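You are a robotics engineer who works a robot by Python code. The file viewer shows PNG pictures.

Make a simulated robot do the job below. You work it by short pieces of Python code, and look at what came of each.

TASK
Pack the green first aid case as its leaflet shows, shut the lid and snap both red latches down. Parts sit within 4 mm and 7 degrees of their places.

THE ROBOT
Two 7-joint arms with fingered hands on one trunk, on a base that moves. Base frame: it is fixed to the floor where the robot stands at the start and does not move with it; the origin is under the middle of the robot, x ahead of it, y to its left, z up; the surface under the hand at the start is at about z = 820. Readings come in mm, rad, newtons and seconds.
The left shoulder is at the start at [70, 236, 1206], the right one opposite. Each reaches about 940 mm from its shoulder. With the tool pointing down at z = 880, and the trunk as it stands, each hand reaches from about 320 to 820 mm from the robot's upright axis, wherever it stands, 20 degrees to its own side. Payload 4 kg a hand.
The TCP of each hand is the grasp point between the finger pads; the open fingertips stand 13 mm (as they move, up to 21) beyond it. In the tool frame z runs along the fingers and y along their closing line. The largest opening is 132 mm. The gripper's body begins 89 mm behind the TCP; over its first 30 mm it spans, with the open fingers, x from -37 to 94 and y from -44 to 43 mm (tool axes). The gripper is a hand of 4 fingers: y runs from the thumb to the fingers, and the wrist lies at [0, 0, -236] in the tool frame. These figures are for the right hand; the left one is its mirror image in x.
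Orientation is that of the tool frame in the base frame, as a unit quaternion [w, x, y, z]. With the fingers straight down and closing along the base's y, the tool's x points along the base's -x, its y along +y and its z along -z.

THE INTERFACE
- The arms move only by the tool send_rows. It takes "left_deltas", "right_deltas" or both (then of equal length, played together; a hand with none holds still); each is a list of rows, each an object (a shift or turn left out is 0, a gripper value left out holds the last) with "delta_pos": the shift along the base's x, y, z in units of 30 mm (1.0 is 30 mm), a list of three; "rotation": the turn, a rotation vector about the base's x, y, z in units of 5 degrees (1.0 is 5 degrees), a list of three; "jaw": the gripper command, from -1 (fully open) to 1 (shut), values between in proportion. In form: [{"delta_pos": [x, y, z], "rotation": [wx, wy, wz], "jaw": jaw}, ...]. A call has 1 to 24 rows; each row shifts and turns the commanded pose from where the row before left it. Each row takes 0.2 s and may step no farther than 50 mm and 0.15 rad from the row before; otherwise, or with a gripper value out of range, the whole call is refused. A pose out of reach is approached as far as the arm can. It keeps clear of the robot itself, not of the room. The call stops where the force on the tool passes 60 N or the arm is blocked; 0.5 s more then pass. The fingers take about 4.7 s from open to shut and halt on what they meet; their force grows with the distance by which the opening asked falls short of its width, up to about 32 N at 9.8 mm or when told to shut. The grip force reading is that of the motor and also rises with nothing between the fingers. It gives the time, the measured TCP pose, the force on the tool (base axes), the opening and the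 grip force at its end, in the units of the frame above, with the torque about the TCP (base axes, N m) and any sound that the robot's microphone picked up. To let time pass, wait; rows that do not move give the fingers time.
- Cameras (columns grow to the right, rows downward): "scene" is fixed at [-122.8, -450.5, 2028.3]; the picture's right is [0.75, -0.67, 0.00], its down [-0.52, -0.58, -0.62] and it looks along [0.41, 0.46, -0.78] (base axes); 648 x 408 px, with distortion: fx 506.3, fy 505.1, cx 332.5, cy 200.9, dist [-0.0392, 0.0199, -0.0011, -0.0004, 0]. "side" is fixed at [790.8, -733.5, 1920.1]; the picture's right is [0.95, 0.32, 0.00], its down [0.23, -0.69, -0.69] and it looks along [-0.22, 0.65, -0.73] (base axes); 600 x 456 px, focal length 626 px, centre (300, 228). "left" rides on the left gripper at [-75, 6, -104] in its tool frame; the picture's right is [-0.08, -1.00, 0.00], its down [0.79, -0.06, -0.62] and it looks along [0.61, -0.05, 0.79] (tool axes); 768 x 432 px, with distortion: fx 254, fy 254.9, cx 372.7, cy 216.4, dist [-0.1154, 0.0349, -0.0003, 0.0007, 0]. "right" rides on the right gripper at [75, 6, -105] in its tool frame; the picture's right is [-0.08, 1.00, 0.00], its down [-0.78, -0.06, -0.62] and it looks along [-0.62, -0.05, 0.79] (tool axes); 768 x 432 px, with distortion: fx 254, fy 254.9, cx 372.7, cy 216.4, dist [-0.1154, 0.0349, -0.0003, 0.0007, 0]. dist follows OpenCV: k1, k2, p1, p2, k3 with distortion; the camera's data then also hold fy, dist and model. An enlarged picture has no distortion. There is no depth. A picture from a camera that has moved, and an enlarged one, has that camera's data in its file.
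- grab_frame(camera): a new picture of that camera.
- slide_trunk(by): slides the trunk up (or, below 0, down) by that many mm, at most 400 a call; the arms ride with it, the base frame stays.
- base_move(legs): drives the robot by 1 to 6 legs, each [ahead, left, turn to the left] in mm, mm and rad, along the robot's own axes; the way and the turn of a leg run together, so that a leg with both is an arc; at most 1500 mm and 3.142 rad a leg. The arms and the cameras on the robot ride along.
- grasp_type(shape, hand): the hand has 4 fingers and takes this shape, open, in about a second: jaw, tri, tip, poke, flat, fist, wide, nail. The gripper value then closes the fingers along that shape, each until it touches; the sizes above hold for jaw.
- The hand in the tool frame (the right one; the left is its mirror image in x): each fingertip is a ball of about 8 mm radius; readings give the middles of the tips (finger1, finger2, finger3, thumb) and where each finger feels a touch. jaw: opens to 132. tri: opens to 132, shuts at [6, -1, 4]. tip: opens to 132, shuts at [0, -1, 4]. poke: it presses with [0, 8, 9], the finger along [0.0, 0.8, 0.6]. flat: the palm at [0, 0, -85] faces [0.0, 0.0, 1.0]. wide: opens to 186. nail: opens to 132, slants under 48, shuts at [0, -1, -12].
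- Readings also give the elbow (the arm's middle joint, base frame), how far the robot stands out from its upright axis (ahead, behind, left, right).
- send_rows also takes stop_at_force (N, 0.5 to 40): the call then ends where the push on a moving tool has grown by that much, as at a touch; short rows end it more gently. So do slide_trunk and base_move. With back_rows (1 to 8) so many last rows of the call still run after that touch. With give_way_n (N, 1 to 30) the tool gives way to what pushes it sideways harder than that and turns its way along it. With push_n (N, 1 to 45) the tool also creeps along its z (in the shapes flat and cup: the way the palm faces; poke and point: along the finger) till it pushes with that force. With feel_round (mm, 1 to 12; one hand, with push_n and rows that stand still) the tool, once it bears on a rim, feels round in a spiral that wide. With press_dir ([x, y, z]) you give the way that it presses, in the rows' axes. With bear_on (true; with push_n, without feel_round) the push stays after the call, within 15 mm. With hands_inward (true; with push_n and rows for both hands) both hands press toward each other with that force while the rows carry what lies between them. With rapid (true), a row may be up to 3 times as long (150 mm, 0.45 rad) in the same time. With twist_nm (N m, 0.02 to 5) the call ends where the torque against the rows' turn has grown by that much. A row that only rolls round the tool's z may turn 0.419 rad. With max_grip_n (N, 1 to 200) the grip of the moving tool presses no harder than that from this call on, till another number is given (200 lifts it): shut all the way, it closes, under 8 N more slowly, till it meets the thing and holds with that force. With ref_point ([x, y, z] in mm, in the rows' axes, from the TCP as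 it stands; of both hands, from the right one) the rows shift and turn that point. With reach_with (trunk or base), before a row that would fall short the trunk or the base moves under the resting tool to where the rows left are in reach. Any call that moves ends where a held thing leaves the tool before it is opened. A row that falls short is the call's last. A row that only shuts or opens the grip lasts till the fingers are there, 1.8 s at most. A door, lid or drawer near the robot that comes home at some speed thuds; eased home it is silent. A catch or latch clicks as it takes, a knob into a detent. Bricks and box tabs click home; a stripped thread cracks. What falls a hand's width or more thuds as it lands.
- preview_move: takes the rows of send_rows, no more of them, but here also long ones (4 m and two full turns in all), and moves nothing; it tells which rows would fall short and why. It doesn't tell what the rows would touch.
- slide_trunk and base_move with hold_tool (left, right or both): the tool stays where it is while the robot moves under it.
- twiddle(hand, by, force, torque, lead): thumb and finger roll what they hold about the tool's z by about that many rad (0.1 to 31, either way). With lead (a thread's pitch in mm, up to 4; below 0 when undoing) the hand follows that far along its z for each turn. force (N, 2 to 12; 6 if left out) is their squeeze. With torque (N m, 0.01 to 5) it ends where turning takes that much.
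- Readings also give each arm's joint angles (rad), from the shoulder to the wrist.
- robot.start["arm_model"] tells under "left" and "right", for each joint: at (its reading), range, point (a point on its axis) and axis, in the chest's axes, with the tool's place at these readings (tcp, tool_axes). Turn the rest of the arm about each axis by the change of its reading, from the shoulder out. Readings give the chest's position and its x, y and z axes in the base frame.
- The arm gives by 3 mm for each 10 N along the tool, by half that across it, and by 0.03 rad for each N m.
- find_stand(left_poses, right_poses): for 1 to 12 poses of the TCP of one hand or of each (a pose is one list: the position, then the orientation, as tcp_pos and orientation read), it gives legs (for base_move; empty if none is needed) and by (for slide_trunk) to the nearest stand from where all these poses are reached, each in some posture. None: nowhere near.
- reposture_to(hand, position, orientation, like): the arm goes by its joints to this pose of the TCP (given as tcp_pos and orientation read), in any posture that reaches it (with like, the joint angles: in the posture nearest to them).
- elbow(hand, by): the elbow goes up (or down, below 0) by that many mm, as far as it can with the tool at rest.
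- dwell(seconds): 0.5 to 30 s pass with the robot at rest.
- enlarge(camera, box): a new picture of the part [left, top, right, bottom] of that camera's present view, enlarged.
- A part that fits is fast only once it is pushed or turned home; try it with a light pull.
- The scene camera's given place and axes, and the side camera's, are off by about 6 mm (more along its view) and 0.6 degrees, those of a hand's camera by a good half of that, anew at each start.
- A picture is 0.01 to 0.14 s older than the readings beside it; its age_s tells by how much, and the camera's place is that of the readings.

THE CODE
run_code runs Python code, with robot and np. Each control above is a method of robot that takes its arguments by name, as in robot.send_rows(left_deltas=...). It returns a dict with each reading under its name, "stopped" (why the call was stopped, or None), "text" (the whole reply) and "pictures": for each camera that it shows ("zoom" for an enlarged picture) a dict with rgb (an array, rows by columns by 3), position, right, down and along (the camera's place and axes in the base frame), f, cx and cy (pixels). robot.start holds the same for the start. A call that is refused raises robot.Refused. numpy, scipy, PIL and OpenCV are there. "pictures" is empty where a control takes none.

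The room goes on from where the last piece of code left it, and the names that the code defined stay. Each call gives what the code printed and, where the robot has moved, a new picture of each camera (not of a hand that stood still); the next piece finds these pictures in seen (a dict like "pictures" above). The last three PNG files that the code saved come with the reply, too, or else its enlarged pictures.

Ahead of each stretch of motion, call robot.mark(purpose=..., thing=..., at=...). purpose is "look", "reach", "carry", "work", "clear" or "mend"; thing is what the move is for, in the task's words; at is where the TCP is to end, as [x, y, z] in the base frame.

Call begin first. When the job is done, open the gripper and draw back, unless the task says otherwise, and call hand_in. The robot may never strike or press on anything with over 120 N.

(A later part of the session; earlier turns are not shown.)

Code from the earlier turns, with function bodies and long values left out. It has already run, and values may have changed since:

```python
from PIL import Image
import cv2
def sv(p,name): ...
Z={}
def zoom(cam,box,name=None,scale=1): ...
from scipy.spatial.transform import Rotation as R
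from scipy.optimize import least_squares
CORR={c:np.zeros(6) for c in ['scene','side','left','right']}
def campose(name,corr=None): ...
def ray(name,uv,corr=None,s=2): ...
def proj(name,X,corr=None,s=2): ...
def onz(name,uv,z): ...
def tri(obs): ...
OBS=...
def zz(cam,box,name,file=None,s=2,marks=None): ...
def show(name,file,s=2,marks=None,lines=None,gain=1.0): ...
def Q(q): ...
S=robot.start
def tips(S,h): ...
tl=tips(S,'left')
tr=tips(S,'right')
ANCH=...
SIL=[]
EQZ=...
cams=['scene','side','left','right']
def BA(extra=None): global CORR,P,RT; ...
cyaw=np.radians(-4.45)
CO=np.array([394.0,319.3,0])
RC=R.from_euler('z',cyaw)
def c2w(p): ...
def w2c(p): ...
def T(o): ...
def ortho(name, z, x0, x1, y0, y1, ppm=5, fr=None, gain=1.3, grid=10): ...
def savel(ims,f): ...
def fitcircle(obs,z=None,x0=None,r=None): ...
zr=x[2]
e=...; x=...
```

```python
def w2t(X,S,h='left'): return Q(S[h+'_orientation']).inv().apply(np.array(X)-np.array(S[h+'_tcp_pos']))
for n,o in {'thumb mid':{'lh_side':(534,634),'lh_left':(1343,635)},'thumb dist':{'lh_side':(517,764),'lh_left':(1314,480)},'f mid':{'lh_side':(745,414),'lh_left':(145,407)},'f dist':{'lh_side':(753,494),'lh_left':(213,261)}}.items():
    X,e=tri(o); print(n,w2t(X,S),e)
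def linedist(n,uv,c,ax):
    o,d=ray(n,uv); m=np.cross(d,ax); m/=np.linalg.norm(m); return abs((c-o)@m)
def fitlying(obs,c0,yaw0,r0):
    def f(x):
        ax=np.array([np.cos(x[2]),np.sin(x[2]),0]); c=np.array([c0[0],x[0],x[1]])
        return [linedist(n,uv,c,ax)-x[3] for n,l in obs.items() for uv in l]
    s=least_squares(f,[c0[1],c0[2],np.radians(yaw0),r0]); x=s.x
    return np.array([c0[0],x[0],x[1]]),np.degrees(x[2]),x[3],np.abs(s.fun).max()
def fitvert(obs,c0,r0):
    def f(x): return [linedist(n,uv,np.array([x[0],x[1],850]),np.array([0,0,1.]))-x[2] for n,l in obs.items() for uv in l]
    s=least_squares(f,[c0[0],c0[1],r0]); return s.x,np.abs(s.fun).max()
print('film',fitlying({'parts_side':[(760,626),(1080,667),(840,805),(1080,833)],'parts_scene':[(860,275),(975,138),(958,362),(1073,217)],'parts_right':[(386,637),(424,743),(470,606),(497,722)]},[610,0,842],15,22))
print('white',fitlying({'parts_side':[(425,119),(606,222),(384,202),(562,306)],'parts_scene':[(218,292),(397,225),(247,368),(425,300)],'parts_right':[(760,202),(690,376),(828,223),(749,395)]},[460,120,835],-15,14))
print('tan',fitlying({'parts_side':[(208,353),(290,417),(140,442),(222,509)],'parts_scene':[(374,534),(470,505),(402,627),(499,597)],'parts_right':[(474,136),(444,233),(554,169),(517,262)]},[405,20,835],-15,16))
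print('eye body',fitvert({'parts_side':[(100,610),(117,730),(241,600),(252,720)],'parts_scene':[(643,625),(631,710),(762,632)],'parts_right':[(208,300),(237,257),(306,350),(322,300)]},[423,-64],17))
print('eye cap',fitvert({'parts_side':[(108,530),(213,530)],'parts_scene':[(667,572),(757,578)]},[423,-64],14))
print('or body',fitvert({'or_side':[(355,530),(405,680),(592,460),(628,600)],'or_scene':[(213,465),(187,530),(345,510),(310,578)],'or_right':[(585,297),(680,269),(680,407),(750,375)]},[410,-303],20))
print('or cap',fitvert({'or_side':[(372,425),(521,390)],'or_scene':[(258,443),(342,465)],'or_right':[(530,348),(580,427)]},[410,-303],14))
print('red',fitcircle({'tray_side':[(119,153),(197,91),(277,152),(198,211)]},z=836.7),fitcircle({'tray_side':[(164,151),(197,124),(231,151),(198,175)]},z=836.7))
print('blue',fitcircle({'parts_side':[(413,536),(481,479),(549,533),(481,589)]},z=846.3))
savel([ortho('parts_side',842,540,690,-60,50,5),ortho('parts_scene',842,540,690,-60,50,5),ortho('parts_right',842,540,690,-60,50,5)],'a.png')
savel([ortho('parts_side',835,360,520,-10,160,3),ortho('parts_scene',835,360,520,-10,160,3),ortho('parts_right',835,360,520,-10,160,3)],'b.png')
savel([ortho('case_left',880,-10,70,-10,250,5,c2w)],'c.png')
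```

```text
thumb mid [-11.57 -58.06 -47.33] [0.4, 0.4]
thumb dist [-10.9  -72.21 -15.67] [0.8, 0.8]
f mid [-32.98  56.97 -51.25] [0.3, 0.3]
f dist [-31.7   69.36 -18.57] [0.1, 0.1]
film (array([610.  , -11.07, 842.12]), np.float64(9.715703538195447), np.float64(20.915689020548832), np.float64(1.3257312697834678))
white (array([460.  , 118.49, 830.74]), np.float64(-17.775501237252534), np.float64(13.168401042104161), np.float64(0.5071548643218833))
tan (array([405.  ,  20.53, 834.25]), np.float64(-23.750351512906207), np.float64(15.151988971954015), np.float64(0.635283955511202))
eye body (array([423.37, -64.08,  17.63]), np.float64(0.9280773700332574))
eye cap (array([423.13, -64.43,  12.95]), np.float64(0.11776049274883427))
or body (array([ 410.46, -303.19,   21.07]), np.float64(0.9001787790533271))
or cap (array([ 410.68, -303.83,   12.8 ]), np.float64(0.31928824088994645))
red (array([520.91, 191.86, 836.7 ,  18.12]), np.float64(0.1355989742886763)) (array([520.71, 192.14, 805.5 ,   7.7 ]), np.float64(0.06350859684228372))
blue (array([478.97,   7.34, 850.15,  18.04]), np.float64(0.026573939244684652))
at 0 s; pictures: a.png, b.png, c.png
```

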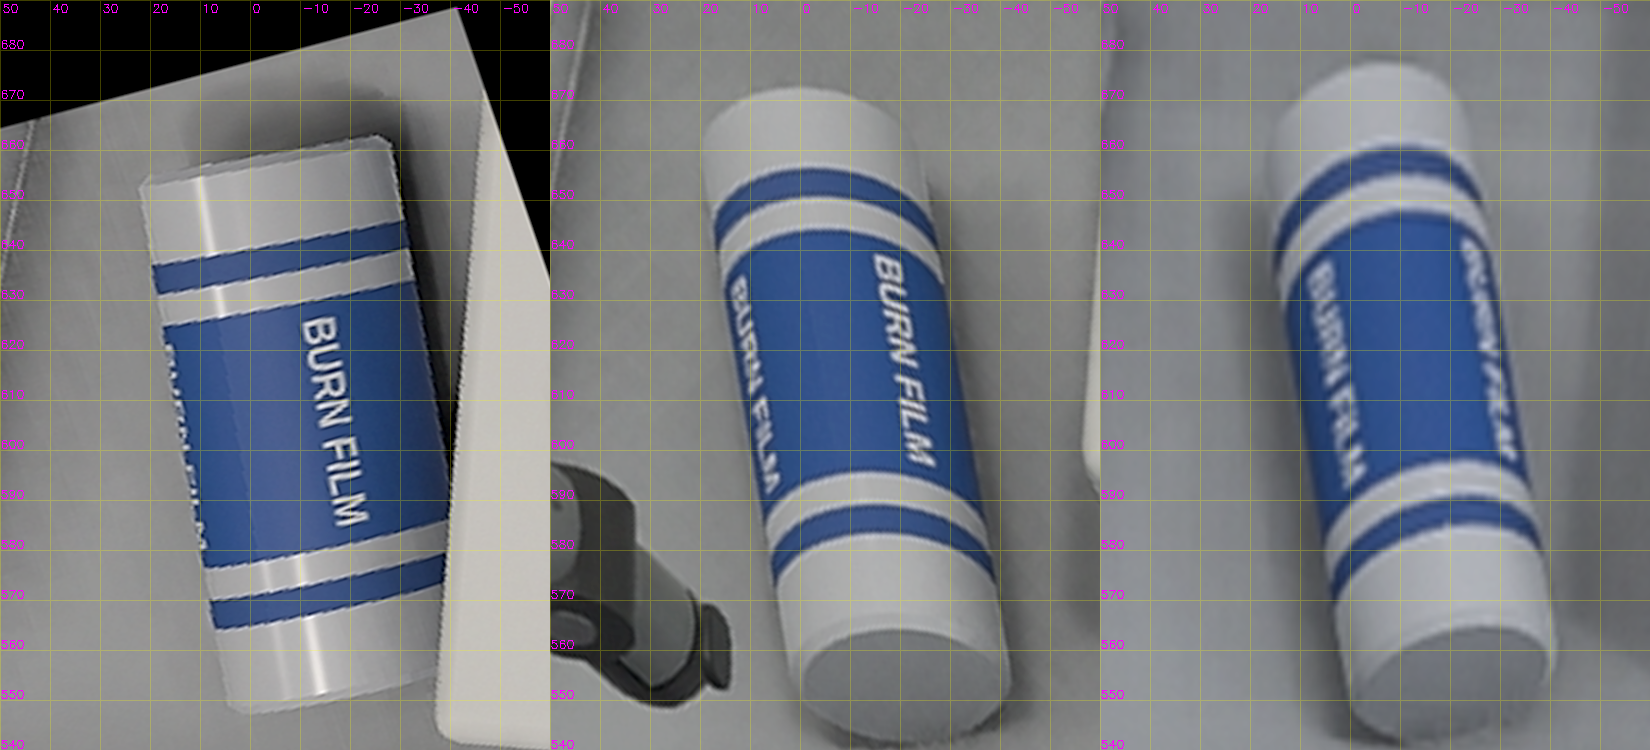

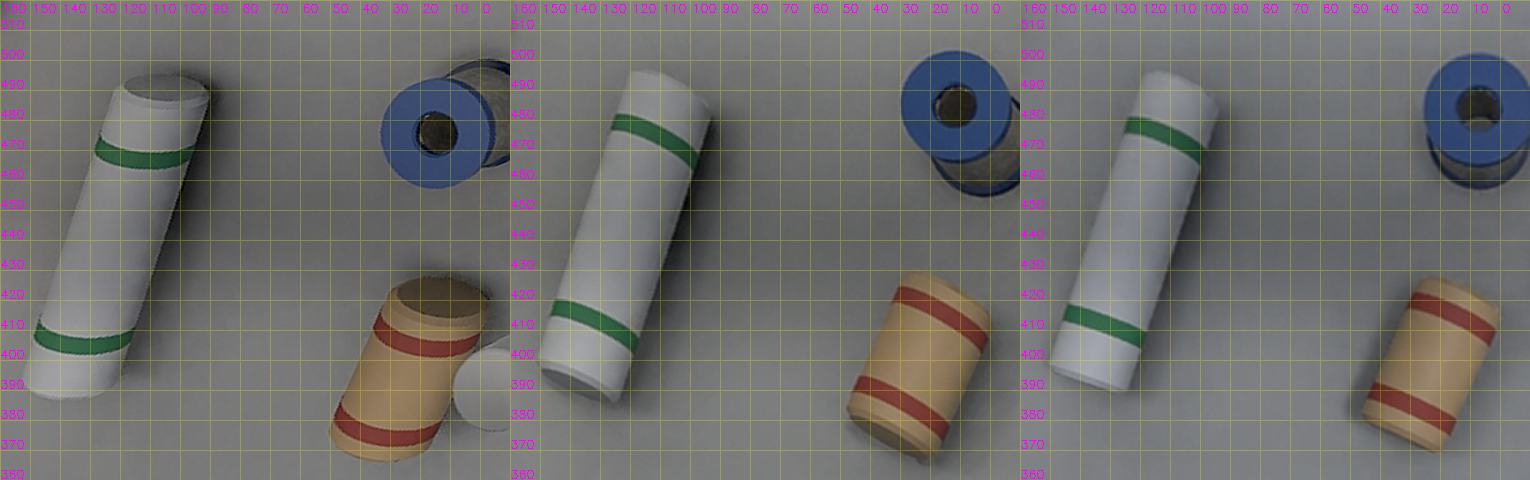

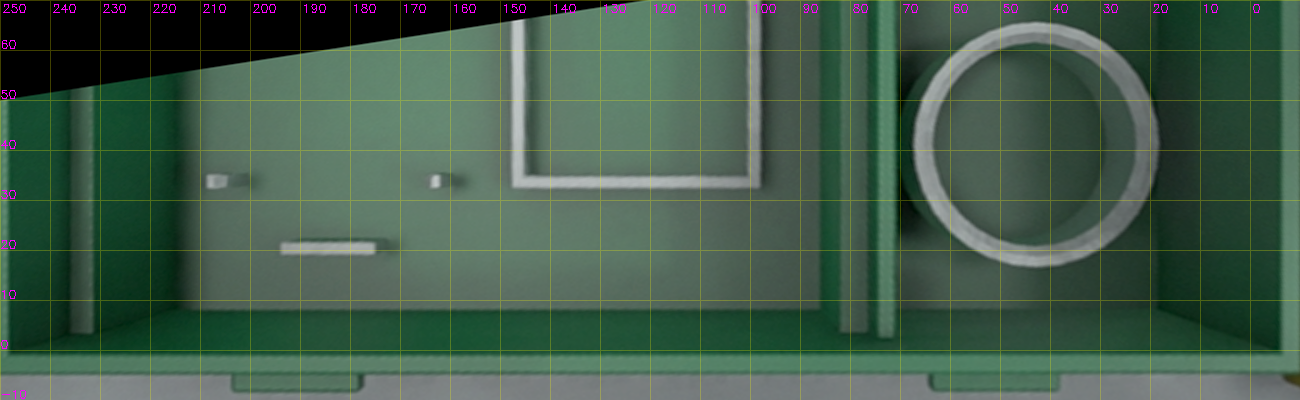

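```python
print('table left end',onz('lid_side',(370,7),820),onz('lid_side',(1190,188),820))
print('wall floor',onz('lh_left',(285,35),0),onz('lh_left',(315,200),0),onz('lh_left',(412,690),0))
print('table front',onz('parts_side',(268,0),820),onz('parts_side',(0,405),820),onz('case_left',(0,372),820),onz('case_left',(1100,552),820))
print('table back',onz('or_scene',(1265,495),820),onz('parts_scene',(1270,185),820),onz('lid_scene',(410,122),820))
print('leaflet corner',tri({'tray_side':(905,655),'rh_scene':(1296,400)}) if 0 else '')
print('neb',tri({'parts_side':(655,745),'parts_scene':(1052,350),'parts_right':(276,678)}),onz('neb_side',(915,280),906))
TP={'tFL':{'tray_side':(533,92)},'tFR':{'tray_side':(196,559)}}
for k,o in TP.items(): print(k,onz('tray_side',o['tray_side'],838.2))
print('tBR',onz('rh_scene',(1083,455),838.2),onz('parts_right',(562,799),838.2),'chamf',onz('parts_right',(798,820),838.2),onz('parts_right',(840,803),838.2))
print('handle',tri({'tray_side':(583,298),'parts_right':(777,712)}),tri({'tray_side':(790,388),'parts_right':(744,790)}))
def quat(Rm):
    q=Rm.as_quat(); return [q[3],q[0],q[1],q[2]]
R0=Q([0,0,1,0])
def ori(yaw,tilt=0,taxis=None):
    r=R.from_euler('z',yaw,degrees=True)*R0
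    if tilt: r=R.from_rotvec(np.radians(tilt)*np.array(taxis,float)/np.linalg.norm(taxis))*r
    return r
AX=RC.apply([1,0,0]); BX=RC.apply([0,1,0])
poses=[[604,-11,846]+quat(ori(10.7)), list(c2w([75,190,851]))+quat(ori(-4.45,17,AX)), [417,264,855]+quat(ori(-98)), list(c2w([79,124,860]))+quat(ori(-94)),
[410,-303,920]+quat(ori(0)), list(c2w([117,38,922]))+quat(ori(0)), [645,140,860]+quat(ori(-11)), list(c2w([79,156,920]))+quat(ori(-4.45)), list(c2w([79,156,1000]))+quat(ori(-4.45)),list(c2w([79,197,900]))+quat(ori(-4.45)),list(c2w([120,118,905]))+quat(ori(-4.45))]
poses=[[float(v) for v in p] for p in poses]
print(robot.find_stand(right_poses=poses)['text'])
```

```text
table left end [ 408.34 1032.66  820.  ] [ 687.82 1013.57  820.  ]
wall floor [ 227.77 1052.98    0.  ] [  15.8  1072.59    0.  ] [-1098.85  1157.69     0.  ]
table front [342.08 189.67 820.  ] [329.56  23.59 820.  ] [376.83 645.1  820.  ] [350.21 283.06 820.  ]
table back [ 685.24 -521.34  820.  ] [719.67 -54.68 820.  ] [786.72 786.61 820.  ]
leaflet corner 
neb (array([558.71, -78.68, 906.42]), [1.0, 2.2, 1.4]) [681.83 -88.26 906.  ]
tFL [588.5  232.52 838.2 ]
tFR [556.5   78.77 838.2 ]
tBR [703.37  49.21 838.2 ] [703.48  49.12 838.2 ] chamf [730.89 185.5  838.2 ] [718.82 207.08 838.2 ]
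handle (array([620.95, 147.69, 871.71]), [0.6, 0.6]) (array([669.61, 137.37, 873.21]), [0.2, 0.2])
legs: [[0.0, 300.0, 0.0], [0.0, 0.0, 0.262]]
by: -100.0
at 0 s; pictures: scene, side
```

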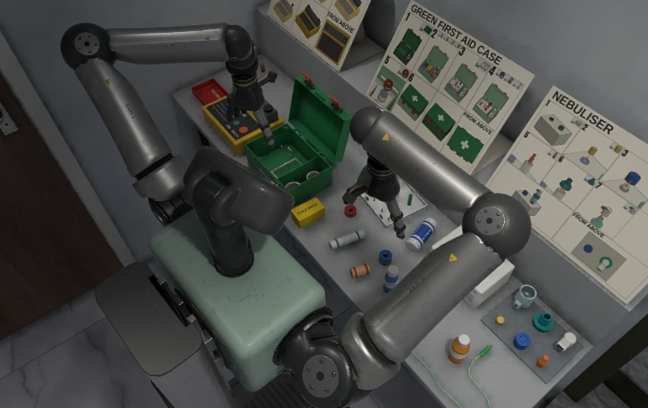

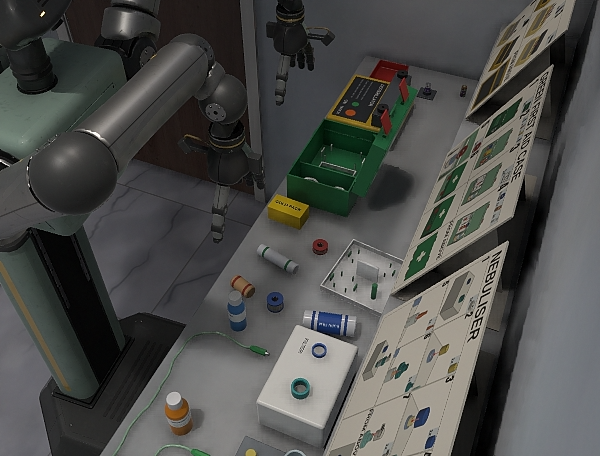

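```python
AM=robot.start['arm_model']
def rot(ax,a):
    x,y,z=ax; K=np.array([[0,-z,y],[z,0,-x],[-y,x,0]]); return np.eye(3)+np.sin(a)*K+(1-np.cos(a))*K@K
def fk(h,q):
    m=AM[h]; Rm=np.eye(3); t=np.zeros(3); pts=[]
    for i in range(7):
        p=np.array(m['point'][i]); a=np.array(m['axis'][i]); a=a/np.linalg.norm(a)
        pts.append(Rm@p+t)
        r=rot(a,q[i]-m['at'][i]); t=t+Rm@(p-r@p); Rm=Rm@r
    return Rm@np.array(m['tcp'])+t, Rm@np.array(m['tool_axes']).T, pts
def ik(h,pos,Rt,stand,q0,w=0.02):
    x,y,hd,z=stand; Rb=rot([0,0,1],hd)
    pl=Rb.T@(np.array(pos)-np.array([x+4,y,z])); Rl=Rb.T@Rt.as_matrix()
    rg=np.array(AM[h]['range']); mid=rg.mean(1); half=(rg[:,1]-rg[:,0])/2
    def f(q):
        p,Rm,_=fk(h,q); E=Rl.T@Rm
        return np.concatenate([(p-pl)/100,(E-np.eye(3)).ravel(),w*((q-mid)/half)**3])
    s=least_squares(f,np.clip(q0,rg[:,0]+1e-3,rg[:,1]-1e-3),bounds=(rg[:,0],rg[:,1]),max_nfev=60)
    p,Rm,pts=fk(h,s.x)
    return s.x,np.linalg.norm(p-pl),np.min(half-np.abs(s.x-mid)),Rb@pts[3]+np.array([x+4,y,z])
qr=np.array(S['right_joint angles'])
for st in [(0,300,.262,1106),(0,380,0,1206),(20,340,.15,1206),(20,340,.15,1130)]:
    print(st)
    for p in poses:
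        q,e,m,el=ik('right',p[:3],Q(p[3:]),st,qr); print(np.array(p[:3]).round(),q,round(e,1),round(m,2),el.round())
```

```text
(0, 300, 0.262, 1106)
[604. -11. 846.] [ 2.22  1.08 -2.32  1.67 -1.38  0.27  0.58] 0.0 0.08 [ 361. -156. 1200.]
[484. 503. 851.] [ 1.9   0.21 -1.86  1.71 -1.02  0.2   1.9 ] 0.0 0.45 [ 460.  133. 1209.]
[417. 264. 855.] [ 1.75  0.78 -1.62  2.09 -1.47  0.37  3.  ] 21.3 0.0 [ 443.  -58. 1152.]
[482. 437. 860.] [ 1.86  0.08 -1.82  1.37 -1.47  0.47  3.  ] 12.3 0.0 [ 454.  179. 1199.]
[ 410. -303.  920.] [ 0.34  2.32 -0.87  1.74 -1.04  0.62  0.15] 0.0 0.25 [ 148. -188. 1319.]
[514. 348. 922.] [ 2.26  0.31 -2.12  1.8  -1.12  0.57  1.7 ] 0.0 0.34 [ 413.   80. 1309.]
[645. 140. 860.] [ 2.12  0.68 -2.28  1.54 -1.25  0.42  1.24] 0.0 0.22 [ 427.  -40. 1237.]
[485. 469. 920.] [ 2.21 -0.   -2.05  1.55 -1.1   0.65  1.89] 0.0 0.37 [ 400.  190. 1301.]
[ 485.  469. 1000.] [ 2.38 -0.03 -2.09  1.48 -1.11  0.85  1.84] 0.0 0.36 [ 362.  190. 1346.]
[488. 510. 900.] [ 2.14 -0.12 -2.06  1.39 -1.11  0.66  1.87] 0.0 0.28 [ 397.  232. 1278.]
[523. 428. 905.] [ 2.17  0.09 -2.1   1.56 -1.11  0.6   1.79] 0.0 0.36 [ 417.  160. 1291.]
(0, 380, 0, 1206)
[604. -11. 846.] [ 1.78  0.76 -2.13  1.28 -1.21  0.26  0.34] 0.0 0.25 [ 339.  -77. 1245.]
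[484. 503. 851.] [ 1.64  0.08 -1.84  1.6  -1.01  0.06  1.61] 0.0 0.46 [ 419.  144. 1224.]
[417. 264. 855.] [ 1.48  0.63 -1.59  2.03 -1.47 -0.02  3.  ] 7.8 0.0 [ 369.  -37. 1178.]
[482. 437. 860.] [ 1.56  0.03 -1.67  1.44 -1.47  0.05  3.  ] 3.7 0.0 [ 419.  163. 1201.]
[ 410. -303.  920.] [ 2.4   1.36 -2.57  1.21 -1.47  0.21 -0.22] 2.0 0.0 [ 151. -193. 1255.]
[514. 348. 922.] [ 2.01  0.18 -2.08  1.7  -1.09  0.38  1.5 ] 0.0 0.37 [ 391.  107. 1340.]
[645. 140. 860.] [ 1.79  0.42 -2.16  1.19 -1.17  0.36  0.98] 0.0 0.29 [ 395.   25. 1260.]
[485. 469. 920.] [ 1.98 -0.12 -2.01  1.52 -1.1   0.43  1.72] 0.0 0.29 [ 390.  211. 1330.]
[ 485.  469. 1000.] [ 2.17 -0.11 -2.01  1.53 -1.08  0.62  1.74] 0.0 0.29 [ 361.  209. 1389.]
[488. 510. 900.] [ 1.91 -0.24 -2.01  1.35 -1.12  0.43  1.69] 0.0 0.16 [ 387.  252. 1304.]
[523. 428. 905.] [ 1.93 -0.04 -2.06  1.47 -1.1   0.41  1.6 ] 0.0 0.36 [ 399.  184. 1316.]
(20, 340, 0.15, 1206)
[604. -11. 846.] [ 1.83  1.04 -2.11  1.58 -1.26  0.13  0.49] 0.0 0.21 [ 363. -137. 1242.]
[484. 503. 851.] [ 1.65  0.17 -1.85  1.71 -1.01 -0.01  1.76] 0.0 0.46 [ 473.  139. 1225.]
[417. 264. 855.] [ 1.33  0.8  -1.45  2.16 -1.47 -0.03  3.  ] 14.6 0.0 [ 414.  -72. 1147.]
[482. 437. 860.] [ 1.54  0.13 -1.65  1.49 -1.47  0.1   3.  ] 10.4 0.0 [ 472.  153. 1194.]
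[ 410. -303.  920.] [ 0.12  2.12 -0.79  1.65 -0.88  0.49  0.15] 0.0 0.45 [ 174. -190. 1368.]
[514. 348. 922.] [ 2.03  0.29 -2.08  1.85 -1.1   0.32  1.68] 0.0 0.37 [ 445.   90. 1344.]
[645. 140. 860.] [ 1.84  0.66 -2.14  1.49 -1.18  0.24  1.16] 0.0 0.28 [ 436.  -31. 1267.]
[485. 469. 920.] [ 1.99 -0.03 -2.02  1.63 -1.09  0.4   1.89] 0.0 0.37 [ 438.  201. 1336.]
[ 485.  469. 1000.] [ 2.18 -0.02 -2.    1.64 -1.08  0.58  1.9 ] 0.0 0.38 [ 409.  194. 1394.]
[488. 510. 900.] [ 1.92 -0.15 -2.01  1.46 -1.11  0.4   1.85] 0.0 0.25 [ 434.  242. 1310.]
[523. 428. 905.] [ 1.95  0.07 -2.06  1.61 -1.1   0.36  1.77] 0.0 0.37 [ 450.  168. 1323.]
(20, 340, 0.15, 1130)
[604. -11. 846.] [ 2.1   1.01 -2.26  1.63 -1.33  0.26  0.51] 0.0 0.14 [ 353. -135. 1216.]
[484. 503. 851.] [ 1.85  0.17 -1.85  1.77 -1.    0.15  1.87] 0.0 0.46 [ 463.  135. 1217.]
[417. 264. 855.] [ 1.64  0.79 -1.56  2.16 -1.47  0.26  3.  ] 18.5 0.0 [ 423.  -65. 1149.]
[482. 437. 860.] [ 1.78  0.09 -1.74  1.48 -1.47  0.36  3.  ] 12.0 0.0 [ 464.  167. 1197.]
[ 410. -303.  920.] [ 0.15  2.24 -0.74  1.65 -0.98  0.62  0.11] 0.0 0.33 [ 161. -169. 1329.]
[514. 348. 922.] [ 2.21  0.29 -2.08  1.86 -1.11  0.5   1.68] 0.0 0.36 [ 415.   86. 1322.]
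[645. 140. 860.] [ 2.04  0.63 -2.24  1.53 -1.22  0.39  1.18] 0.0 0.25 [ 421.  -28. 1247.]
[485. 469. 920.] [ 2.17 -0.02 -2.    1.64 -1.08  0.57  1.9 ] 0.0 0.38 [ 410.  194. 1316.]
[ 485.  469. 1000.] [ 2.35 -0.03 -2.01  1.59 -1.09  0.77  1.86] 0.0 0.37 [ 373.  191. 1364.]
[488. 510. 900.] [ 2.11 -0.14 -2.01  1.49 -1.1   0.57  1.87] 0.0 0.26 [ 410.  236. 1293.]
[523. 428. 905.] [ 2.13  0.07 -2.06  1.63 -1.09  0.53  1.78] 0.0 0.37 [ 424.  164. 1304.]
at 0 s; pictures: none, as the robot has not moved
```

```python
from scipy.spatial.transform import Slerp
LAST=dict(robot.start)
def upd(r):
    for k,v in r.items():
        if k!='pictures': LAST[k]=v
    return r
def pos(h='right'): return np.array(LAST[h+'_tcp_pos'],float)
def orn(h='right'): return Q(LAST[h+'_orientation'])
def J(w): return float(np.clip(1-w/66.,-1,1))
def ypr(r):
    e=(r*R0.inv()).as_euler('ZYX',degrees=True); return e
def rep(r,h='right'):
    print('stopped',r['stopped'],'t',r.get('time'))
    print(h,'pos',pos(h),'ypr',ypr(orn(h)),'F',LAST[h+'_force'],'M',LAST[h+'_moment'],'open',LAST[h+'_opening'],'grip',LAST[h+'_finger_force'])
    print('tips',LAST[h+'_fingertips'],'q',LAST[h+'_joint angles'],'elbow',LAST[h+'_elbow'])
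    for l in r['text'].split('\n'):
        if any(w in l.lower() for w in ['touch','sound','heard','click','thud','mean','short','slip']): print('  >',l)
def mkrows(h,wps,Rg=None,w=None,v=36,blend=30,rspan=(0,1),nmin=2,p0=None,r0=None,wrow=0,wmax=.12):
    p0=pos(h) if p0 is None else np.array(p0,float); r0=orn(h) if r0 is None else r0
    pts=[p0]+[np.array(p,float) for p in wps]
    dense=[pts[0]]
    for i in range(1,len(pts)-1):
        a,b,c=pts[i-1],pts[i],pts[i+1]; la=np.linalg.norm(a-b); lc=np.linalg.norm(c-b)
        bl=blend[i-1] if np.ndim(blend) else blend
        da=min(bl,la*(.5 if i>1 else .9)); dc=min(bl,lc*(.5 if i<len(pts)-2 else .9))
        A=b+(a-b)*da/max(la,1e-6); C=b+(c-b)*dc/max(lc,1e-6)
        for t in np.linspace(0,1,15): dense.append((1-t)**2*A+2*t*(1-t)*b+t*t*C)
    dense.append(pts[-1]); dense=np.array(dense)
    s=np.concatenate([[0],np.cumsum(np.linalg.norm(np.diff(dense,axis=0),axis=1)+1e-9)]); L=s[-1]
    rv=(Rg*r0.inv()).as_rotvec() if Rg is not None else np.zeros(3)
    for n in range(nmin,200):
        k=np.arange(n)+.5; ramp=min(3.0,n/2); vel=np.minimum(1,np.minimum(k,n-k)/ramp); u=np.concatenate([[0],np.cumsum(vel)])/vel.sum()
        ur=np.clip((u-rspan[0])/(rspan[1]-rspan[0]),0,1)
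        if np.diff(u).max()*L<=v and np.diff(ur).max()*np.linalg.norm(rv)<=wmax: break
    Pp=np.stack([np.interp(u*L,s,dense[:,i]) for i in range(3)],1)
    rows=[]
    for i in range(n):
        row={'delta_pos':[float(x) for x in (Pp[i+1]-Pp[i])/30],'rotation':[float(x) for x in np.degrees(rv*(ur[i+1]-ur[i]))/5]}
        if w is not None and i>=wrow: row['jaw']=J(w)
        rows.append(row)
    return rows
def send(h,rows,quiet=False,**kw):
    for i in range(0,len(rows),24):
        r=upd(robot.send_rows(**{h+'_deltas':rows[i:i+24]},**kw))
        if r['stopped']: break
    if not quiet: rep(r,h)
    return r
def go(wps,Rg=None,w=None,h='right',v=36,blend=30,rspan=(0,1),nmin=2,wrow=0,wmax=.12,**kw):
    return send(h,mkrows(h,wps,Rg,w,v,blend,rspan,nmin,wrow=wrow,wmax=wmax),**kw)
def prev(rows,h='right'):
    r=robot.preview_move(**{h+'_deltas':rows}); print(len(rows),r['text']); return r
def mark(p,t,at): robot.mark(purpose=p,thing=t,at=[float(x) for x in at])
film=np.array([604.5,-11.5,841])
rows=mkrows('right',[film+[-10,0,110],film+[0,0,55]],ori(10.7),w=62,blend=60,nmin=13)
prev(rows)
mark('reach','burn film',film+[0,0,6])
r=send('right',rows)
print(r['text'])
zz('right',[234,100,534,320],'film_r1'); 
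def cyl(c,ax,L,r):
    ax=np.array(ax,float)/np.linalg.norm(ax); u=np.cross(ax,[0,0,1] if abs(ax[2])<.9 else [1,0,0]);u/=np.linalg.norm(u); v=np.cross(ax,u); t=np.linspace(0,2*np.pi,49)[:,None]
    return [np.array(c)+ax*s*L/2+r*(np.cos(t)*u+np.sin(t)*v) for s in(-1,1)]
def dirn(y): return np.array([np.cos(np.radians(y)),np.sin(np.radians(y)),0])
show('film_r1','a.png',2,tips(LAST,'right'),cyl(film,dirn(10.7),108,21)+cyl(film,dirn(10.7),49.5,21),gain=1.3)
```

```text
13 every row is in reach
right fingertips at the last pose, as now bent (base frame): [[567.0, 56.0, 892.0], [589.0, 60.0, 892.0], [612.0, 64.0, 892.0], [617.0, -86.0, 893.0]]
stopped None t 3.6
right pos [603.4 -13.6 897.9] ypr [10.44 -0.23 -0.02] F [0.6, -0.4, 0.5] M [-0.03, 0.0, 0.02] open 61.6 grip 0.1
tips [[22.9, 38.8, 5.3], [-0.1, 38.6, 5.1], [-22.8, 38.7, 5.1], [-0.1, -40.9, 2.9]] q [1.927, 0.007, -2.208, 1.274, -1.047, 0.513, 1.11] elbow [403.9, -210.0, 1306.2]
time: 3.6
left_tcp_pos: [372.2, 417.9, 1103.9]
left_orientation: [0.0, 0.001, 1.0, -0.002]
left_force: [-0.7, 0.5, 0.7]
left_moment: [0.03, -0.01, 0.0]
left_opening: 131.8
left_finger_force: 0.0
left_shape: jaw
left_fingertips: [[-22.7, 74.4, 5.1], [0.1, 74.2, 4.8], [23.2, 74.1, 4.7], [0.1, -76.0, 3.9]]
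left_joint angles: [0.093, 2.34, 0.084, 2.152, -1.222, 0.724, -2.429]
left_elbow: [80.1, 482.5, 1451.5]
right_tcp_pos: [603.4, -13.6, 897.9]
right_orientation: [0.002, -0.091, 0.996, 0.0]
right_force: [0.6, -0.4, 0.5]
right_moment: [-0.03, 0.0, 0.02]
right_opening: 61.6
right_finger_force: 0.1
right_shape: jaw
right_fingertips: [[22.9, 38.8, 5.3], [-0.1, 38.6, 5.1], [-22.8, 38.7, 5.1], [-0.1, -40.9, 2.9]]
right_joint angles: [1.927, 0.007, -2.208, 1.274, -1.047, 0.513, 1.11]
right_elbow: [403.9, -210.0, 1306.2]
right joints allow a turn about the tool's z of: [2.094, -4.363]
trunk travel left (down, up): [-685.0, 255.0]
robot x, y, heading: [-1.1, 2.3, 0.002]
stands out: [653.0, 288.0, 569.0, 304.0]
chest position: [4.6, 2.1, 1204.5]
chest axes: [[1.0, 0.0, -0.0032], [0.0, 1.0, -0.0016], [0.0032, 0.0016, 1.0]]
at 4 s; pictures: scene, right, side, a.png
```

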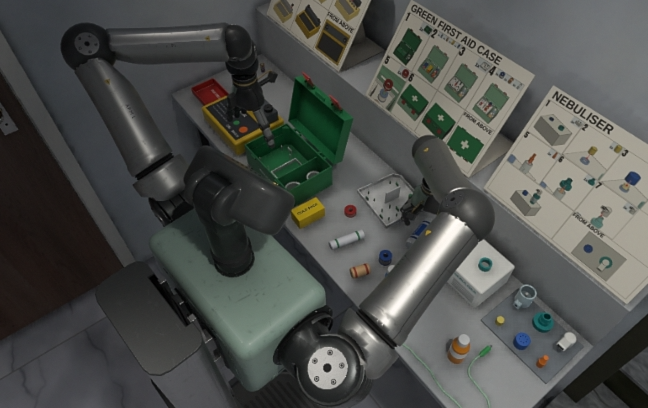

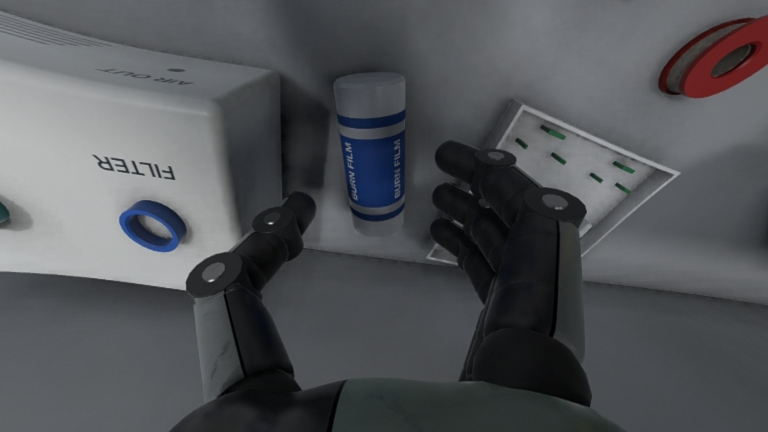

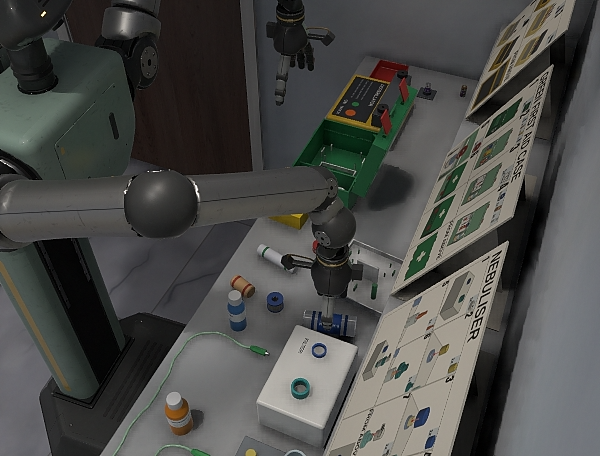

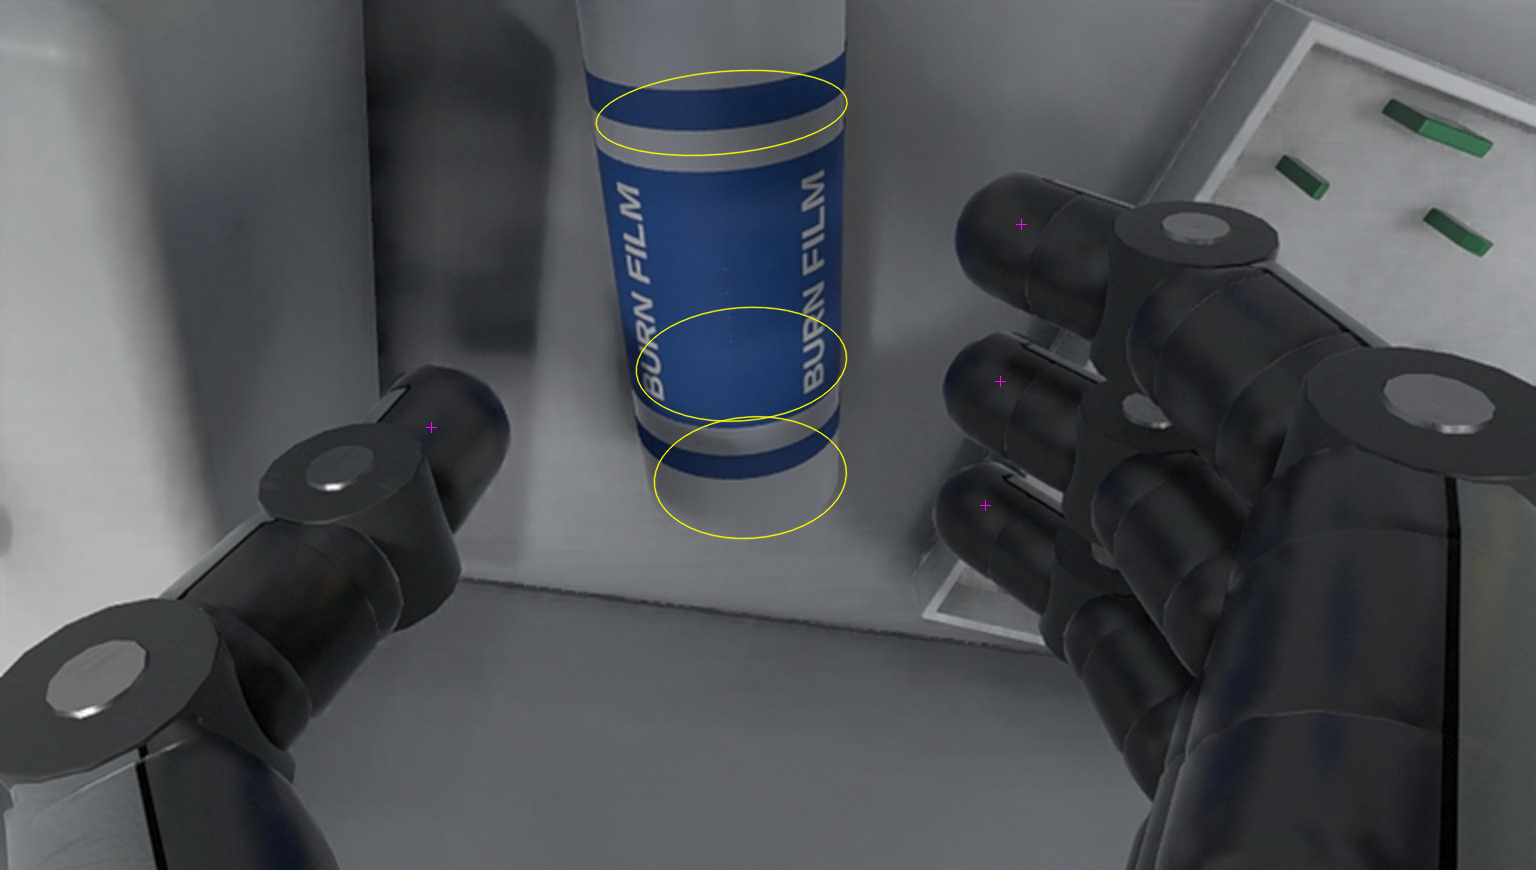

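```python
def ontoolx(n,uv,x,S=None,h='right'):
    S=S or LAST
    o,d=ray(n,uv); ot=w2t(o,S,h); dt=Q(S[h+'_orientation']).inv().apply(d); return ot+dt*(x-ot[0])/dt[0]
print('thumb',ontoolx('film_r1',(340,467),10.9),ontoolx('film_r1',(97,678),11.6))
print('finger',ontoolx('film_r1',(1196,227),31.7),ontoolx('film_r1',(1438,401),33))
print('open thumb',ontoolx('rh_right',(205,488),10.9,S),ontoolx('rh_right',(188,652),11.6,S))
print('open finger',ontoolx('rh_right',(1285,275),31.0,S),ontoolx('rh_right',(1361,434),32.5,S))
S1=dict(LAST)
zz('right',[420,10,768,280],'tray_r1'); show('tray_r1','a.png',2,[P[k] for k in['tFR','tBR','red']],gain=1.3)
zz('right',[60,50,440,290],'neb_r1'); show('neb_r1','b.png',2,[P[k] for k in['filt']],gain=1.3)
zz('scene',[345,165,453,233],'tray_scene'); show('tray_scene','c.png',2,list(tips(LAST,'right')),gain=1.3)
```

```text
thumb [ 10.9  -42.95 -19.87] [ 11.6  -55.26 -49.9 ]
finger [ 31.7   49.38 -16.92] [ 33.    53.07 -49.66]
open thumb [ 10.9  -68.86 -18.  ] [ 11.6  -55.35 -48.4 ]
open finger [ 31.    70.86 -16.43] [ 32.5   58.36 -49.63]
at 4 s; pictures: a.png, b.png, c.png
```

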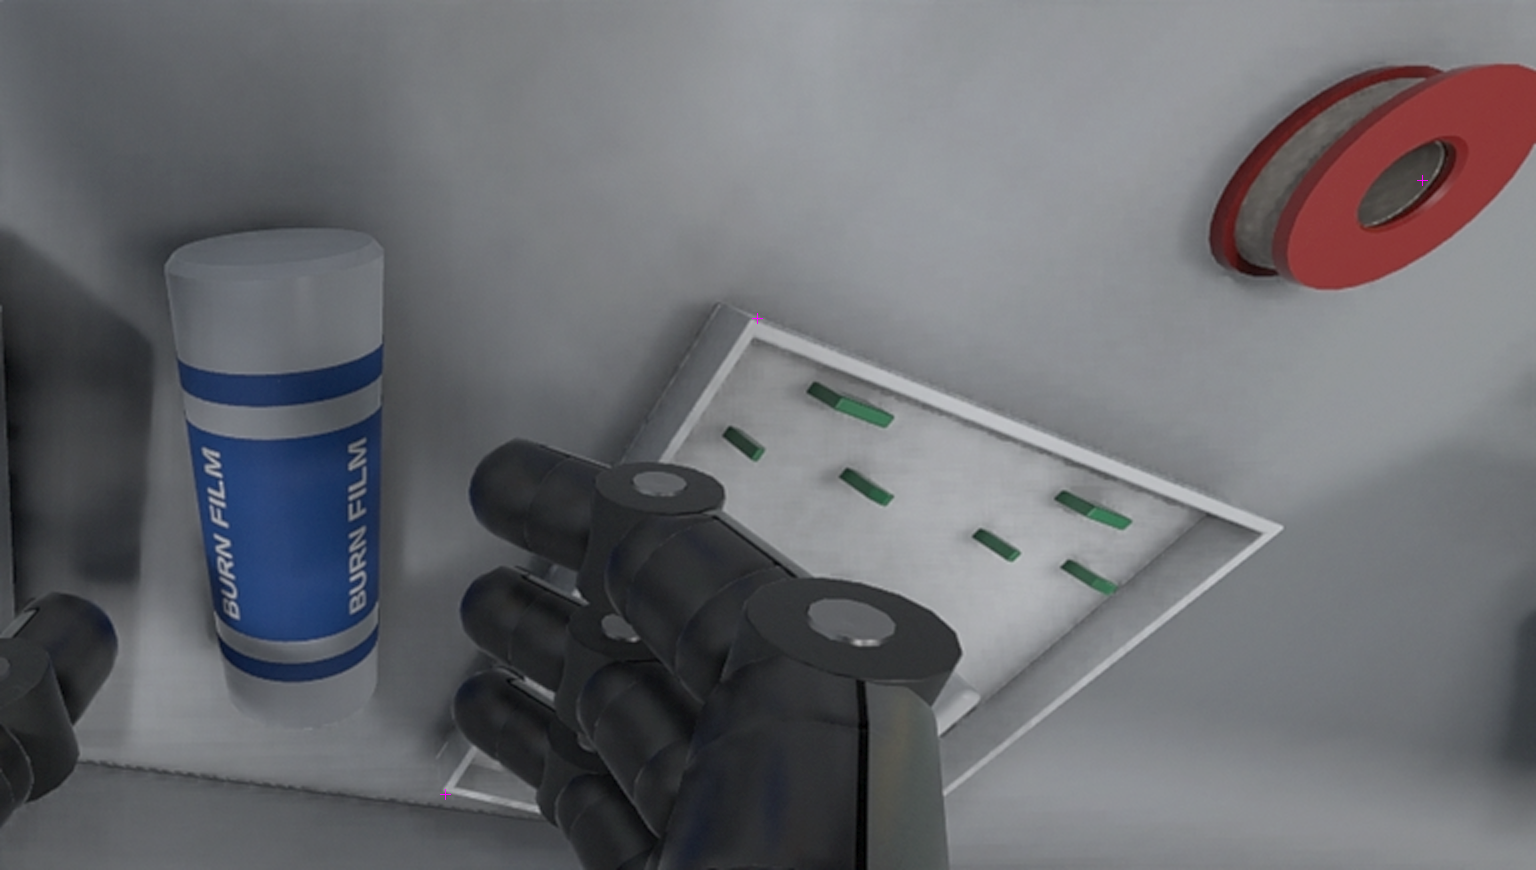

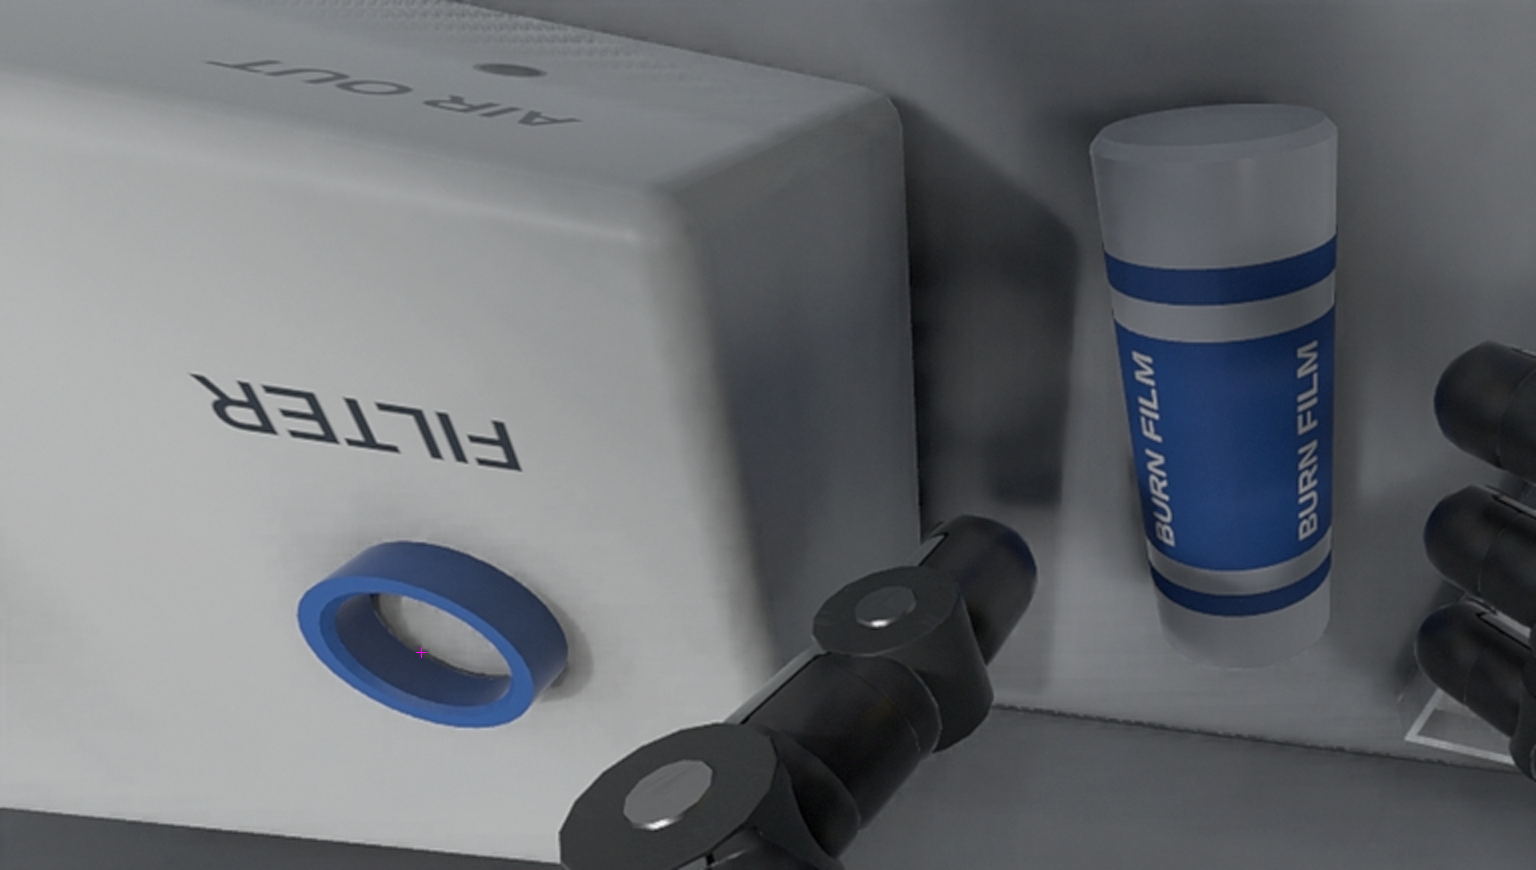

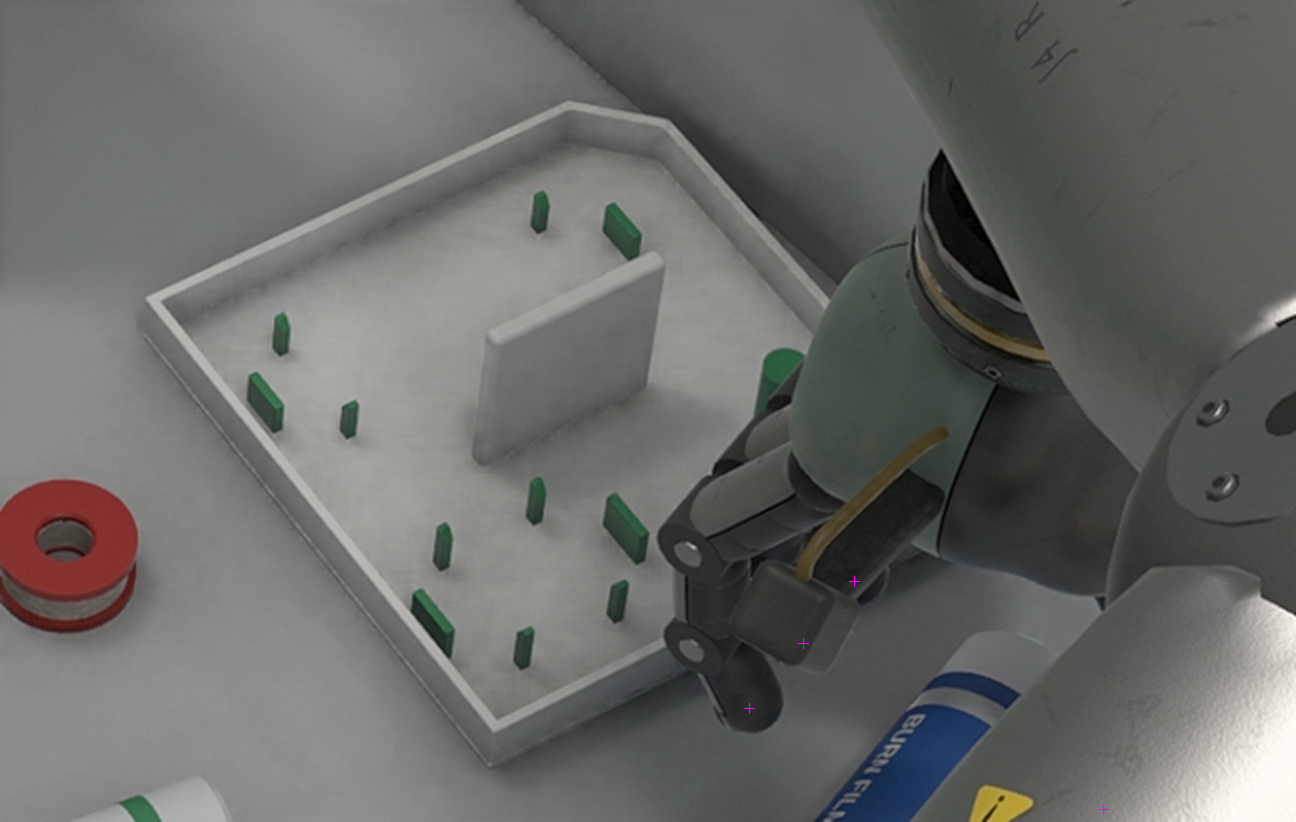

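```python
OBS['tFR'].update({'tray_r1':(756,317),'tray_scene':(495,730),'tray_side':(196,559)})
OBS['tBR'].update({'tray_r1':(443,791)})
OBS['tFL']={'tray_r1':(1284,527),'tray_scene':(146,299),'tray_side':(533,92)}
OBS['red'].update({'tray_scene':(65,538),'tray_r1':(1411,185)})
OBS['filt'].update({'neb_r1':(421,651)})
OBS['air']={'neb_r1':(511,70),'or_right':(1215,635)}
EQZ[5]=['tFR','tBR','tFL']
t1=tips(S1,'right')
ANCH.append(('tray_scene',(753,701),t1[0]))
for c,th,pts in [(t1[0],0,[(955,238),(965,203),(995,177),(972,281)]),(t1[1],0,[(944,390),(955,357),(985,335),(958,426)]),(t1[2],0,[(933,510),(944,481),(970,464),(948,545)]),(t1[3],1,[(510,430),(498,395),(470,373),(435,365)])]:
    for p in pts: SIL.append(('film_r1',p,c,th))
BA()
for k in ['cFL','cFR','cBR','pFL','pFR','pBL','pBR','fFL','fBL','kFL','kFR','kBR','kBL','red','blue','eye','orange','post','tFR','tBR','tFL','filt','air']: print(k,P[k],tri(OBS[k])[1])
def circdist(n,uv,c,ax,r):
    # distance of a ray from a 3D circle
    o,d=ray(n,uv); u=np.cross(ax,[0,0,1] if abs(ax[2])<.9 else [1,0,0]);u/=np.linalg.norm(u); v=np.cross(ax,u); t=np.linspace(0,2*np.pi,721)[:,None]
    e=c+r*(np.cos(t)*u+np.sin(t)*v)-o; return np.linalg.norm(e-np.outer(e@d,d),axis=1).min()
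c,yw,rr,e=fitlying({'parts_side':[(760,626),(1080,667),(840,805),(1080,833)],'parts_scene':[(860,275),(975,138),(958,362),(1073,217)],'film_r1':[(587,85),(600,170),(635,410),(846,70),(844,160),(840,400)]},[604.5,0,842],11,21); print(c,yw,rr,e)
for uv in [(705,171),(735,428),(700,90),(737,478)]: print(onz('film_r1',uv,c[2]+rr))
```

```text
scene [-2.86 -3.33 -2.66] [-0.22  0.07  0.41]
side [ 0.21 -1.17  2.16] [-0.25 -0.44 -0.26]
left [-2.72  6.14  0.3 ] [-0.2  -0.13  0.17]
right [-0.72  0.24 -0.81] [ 0.1   0.12 -0.01]
[8.09 9.24] 32.163287385322626
cFL [412.3  558.64 908.23] [0.2, 0.3, 0.4]
cFR [393.59 319.43 908.18] [0.3, 0.1, 0.3]
cBR [552.08 307.57 908.13] [0.6, 0.2, 0.7]
pFL [443.63 532.52 848.67] [0.3, 0.2, 0.2]
pFR [439.68 484.38 848.6 ] [0.1, 0.2, 0.3]
pBL [527.36 525.87 848.65] [0.2, 0.2]
pBR [523.31 477.5  848.58] [0.1, 0.1]
fFL [437.04 468.67 838.82] [0.0, 0.0, 0.0]
fBL [531.99 461.04 838.86] [0.0, 0.0]
kFL [377.29 293.03 861.65] [0.2, 0.1, 0.2]
kFR [370.8  247.22 861.69] [0.5, 0.3, 0.2]
kBR [456.64 234.92 861.63] [0.4, 0.3, 0.2]
kBL [463.09 280.72 861.72] [0.1, 0.1, 0.3, 0.4]
red [520.62 192.07 835.26] [0.3, 0.1, 0.3, 0.1, 0.4]
blue [478.64   6.88 845.38] [0.3, 0.3, 0.1]
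eye [422.45 -64.36 923.22] [0.1, 0.1, 0.1]
orange [ 409.07 -303.98  923.37] [0.1, 0.3, 0.2]
post [672.16  94.39 866.33] [0.3, 0.1, 0.4]
tFR [556.26  78.86 836.72] [0.3, 0.6, 0.5, 0.2, 0.5, 0.1]
tBR [703.43  48.7  836.63] [0.2, 0.3, 0.3]
tFL [588.15 233.11 836.56] [0.2, 0.1, 0.1]
filt [ 616.87 -123.9   914.82] [0.1, 0.2, 0.2]
air [ 552.83 -117.41  866.82] [0.1, 0.1]
[604.5  -12.49 841.14] 9.905785651483775 21.059337187914668 0.6980973320097092
[582.35 -18.65 862.2 ]
[629.87  -8.56 862.2 ]
[570.52 -20.51 862.2 ]
[641.58  -6.81 862.2 ]
at 4 s; pictures: none, as the robot has not moved
```

```python
CO=np.array([393.6,319.5,0]); cyaw=np.radians(-4.5); RC=R.from_euler('z',cyaw); AX=RC.apply([1,0,0]); BX=RC.apply([0,1,0])
film=np.array([605.5,-12.3,840.7])
rows=mkrows('right',[film+[0,0,9]],ori(10.2),v=18)+[{'jaw':J(28)},{'jaw':J(28)}]
r=send('right',rows,max_grip_n=14)
print(r['text'])
zz('right',[204,30,564,330],'film_r2'); show('film_r2','a.png',2,tips(LAST,'right'),cyl(film,dirn(10.2),108,21)+cyl(film,dirn(10.2),48.5,21),gain=1.4)
```

```text
stopped None t 6.4
right pos [604.9 -11.2 849.1] ypr [10.44  0.01 -0.11] F [0.6, -0.2, 0.8] M [0.01, 0.01, -0.02] open 38.9 grip 13.6
tips [[23.0, 27.0, 4.7], [-0.3, 26.1, 4.7], [-23.1, 26.3, 4.9], [-0.1, -28.1, 2.7]] q [1.831, -0.019, -2.232, 1.218, -1.012, 0.461, 1.101] elbow [408.6, -204.5, 1275.2]
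  > left_mean force: [0.14, 0.03, -0.01]
  > right_mean force: [0.69, 0.09, 0.44]
  > right_touch: [[22.9, 20.3, 4.7], [0.0, 20.8, 4.9], [-22.7, 19.9, 5.1], [-0.4, -20.9, 4.3]]
time: 6.4
left_tcp_pos: [372.2, 417.9, 1103.8]
left_orientation: [0.0, 0.001, 1.0, -0.002]
left_force: [-0.7, -0.3, -0.3]
left_mean force: [0.14, 0.03, -0.01]
left_moment: [0.0, 0.01, 0.01]
left_opening: 131.8
left_finger_force: 0.0
left_shape: jaw
left_fingertips: [[-22.7, 74.4, 5.1], [0.1, 74.2, 4.8], [23.2, 74.1, 4.7], [0.1, -76.0, 3.9]]
left_joint angles: [0.093, 2.34, 0.084, 2.152, -1.222, 0.724, -2.429]
left_elbow: [80.1, 482.5, 1451.5]
right_tcp_pos: [604.9, -11.2, 849.1]
right_orientation: [0.0, -0.091, 0.996, -0.001]
right_force: [0.6, -0.2, 0.8]
right_mean force: [0.69, 0.09, 0.44]
right_moment: [0.01, 0.01, -0.02]
right_opening: 38.9
right_finger_force: 13.6
right_shape: jaw
right_fingertips: [[23.0, 27.0, 4.7], [-0.3, 26.1, 4.7], [-23.1, 26.3, 4.9], [-0.1, -28.1, 2.7]]
right_touch: [[22.9, 20.3, 4.7], [0.0, 20.8, 4.9], [-22.7, 19.9, 5.1], [-0.4, -20.9, 4.3]]
right_joint angles: [1.831, -0.019, -2.232, 1.218, -1.012, 0.461, 1.101]
right_elbow: [408.6, -204.5, 1275.2]
right joints allow a turn about the tool's z of: [2.094, -4.363]
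trunk travel left (down, up): [-685.0, 255.0]
robot x, y, heading: [-1.1, 2.3, 0.002]
stands out: [655.0, 288.0, 569.0, 303.0]
chest position: [4.7, 2.1, 1204.5]
chest axes: [[1.0, 0.0, -0.0033], [0.0, 1.0, -0.0016], [0.0033, 0.0016, 1.0]]
at 6 s; pictures: scene, right, side, a.png
```

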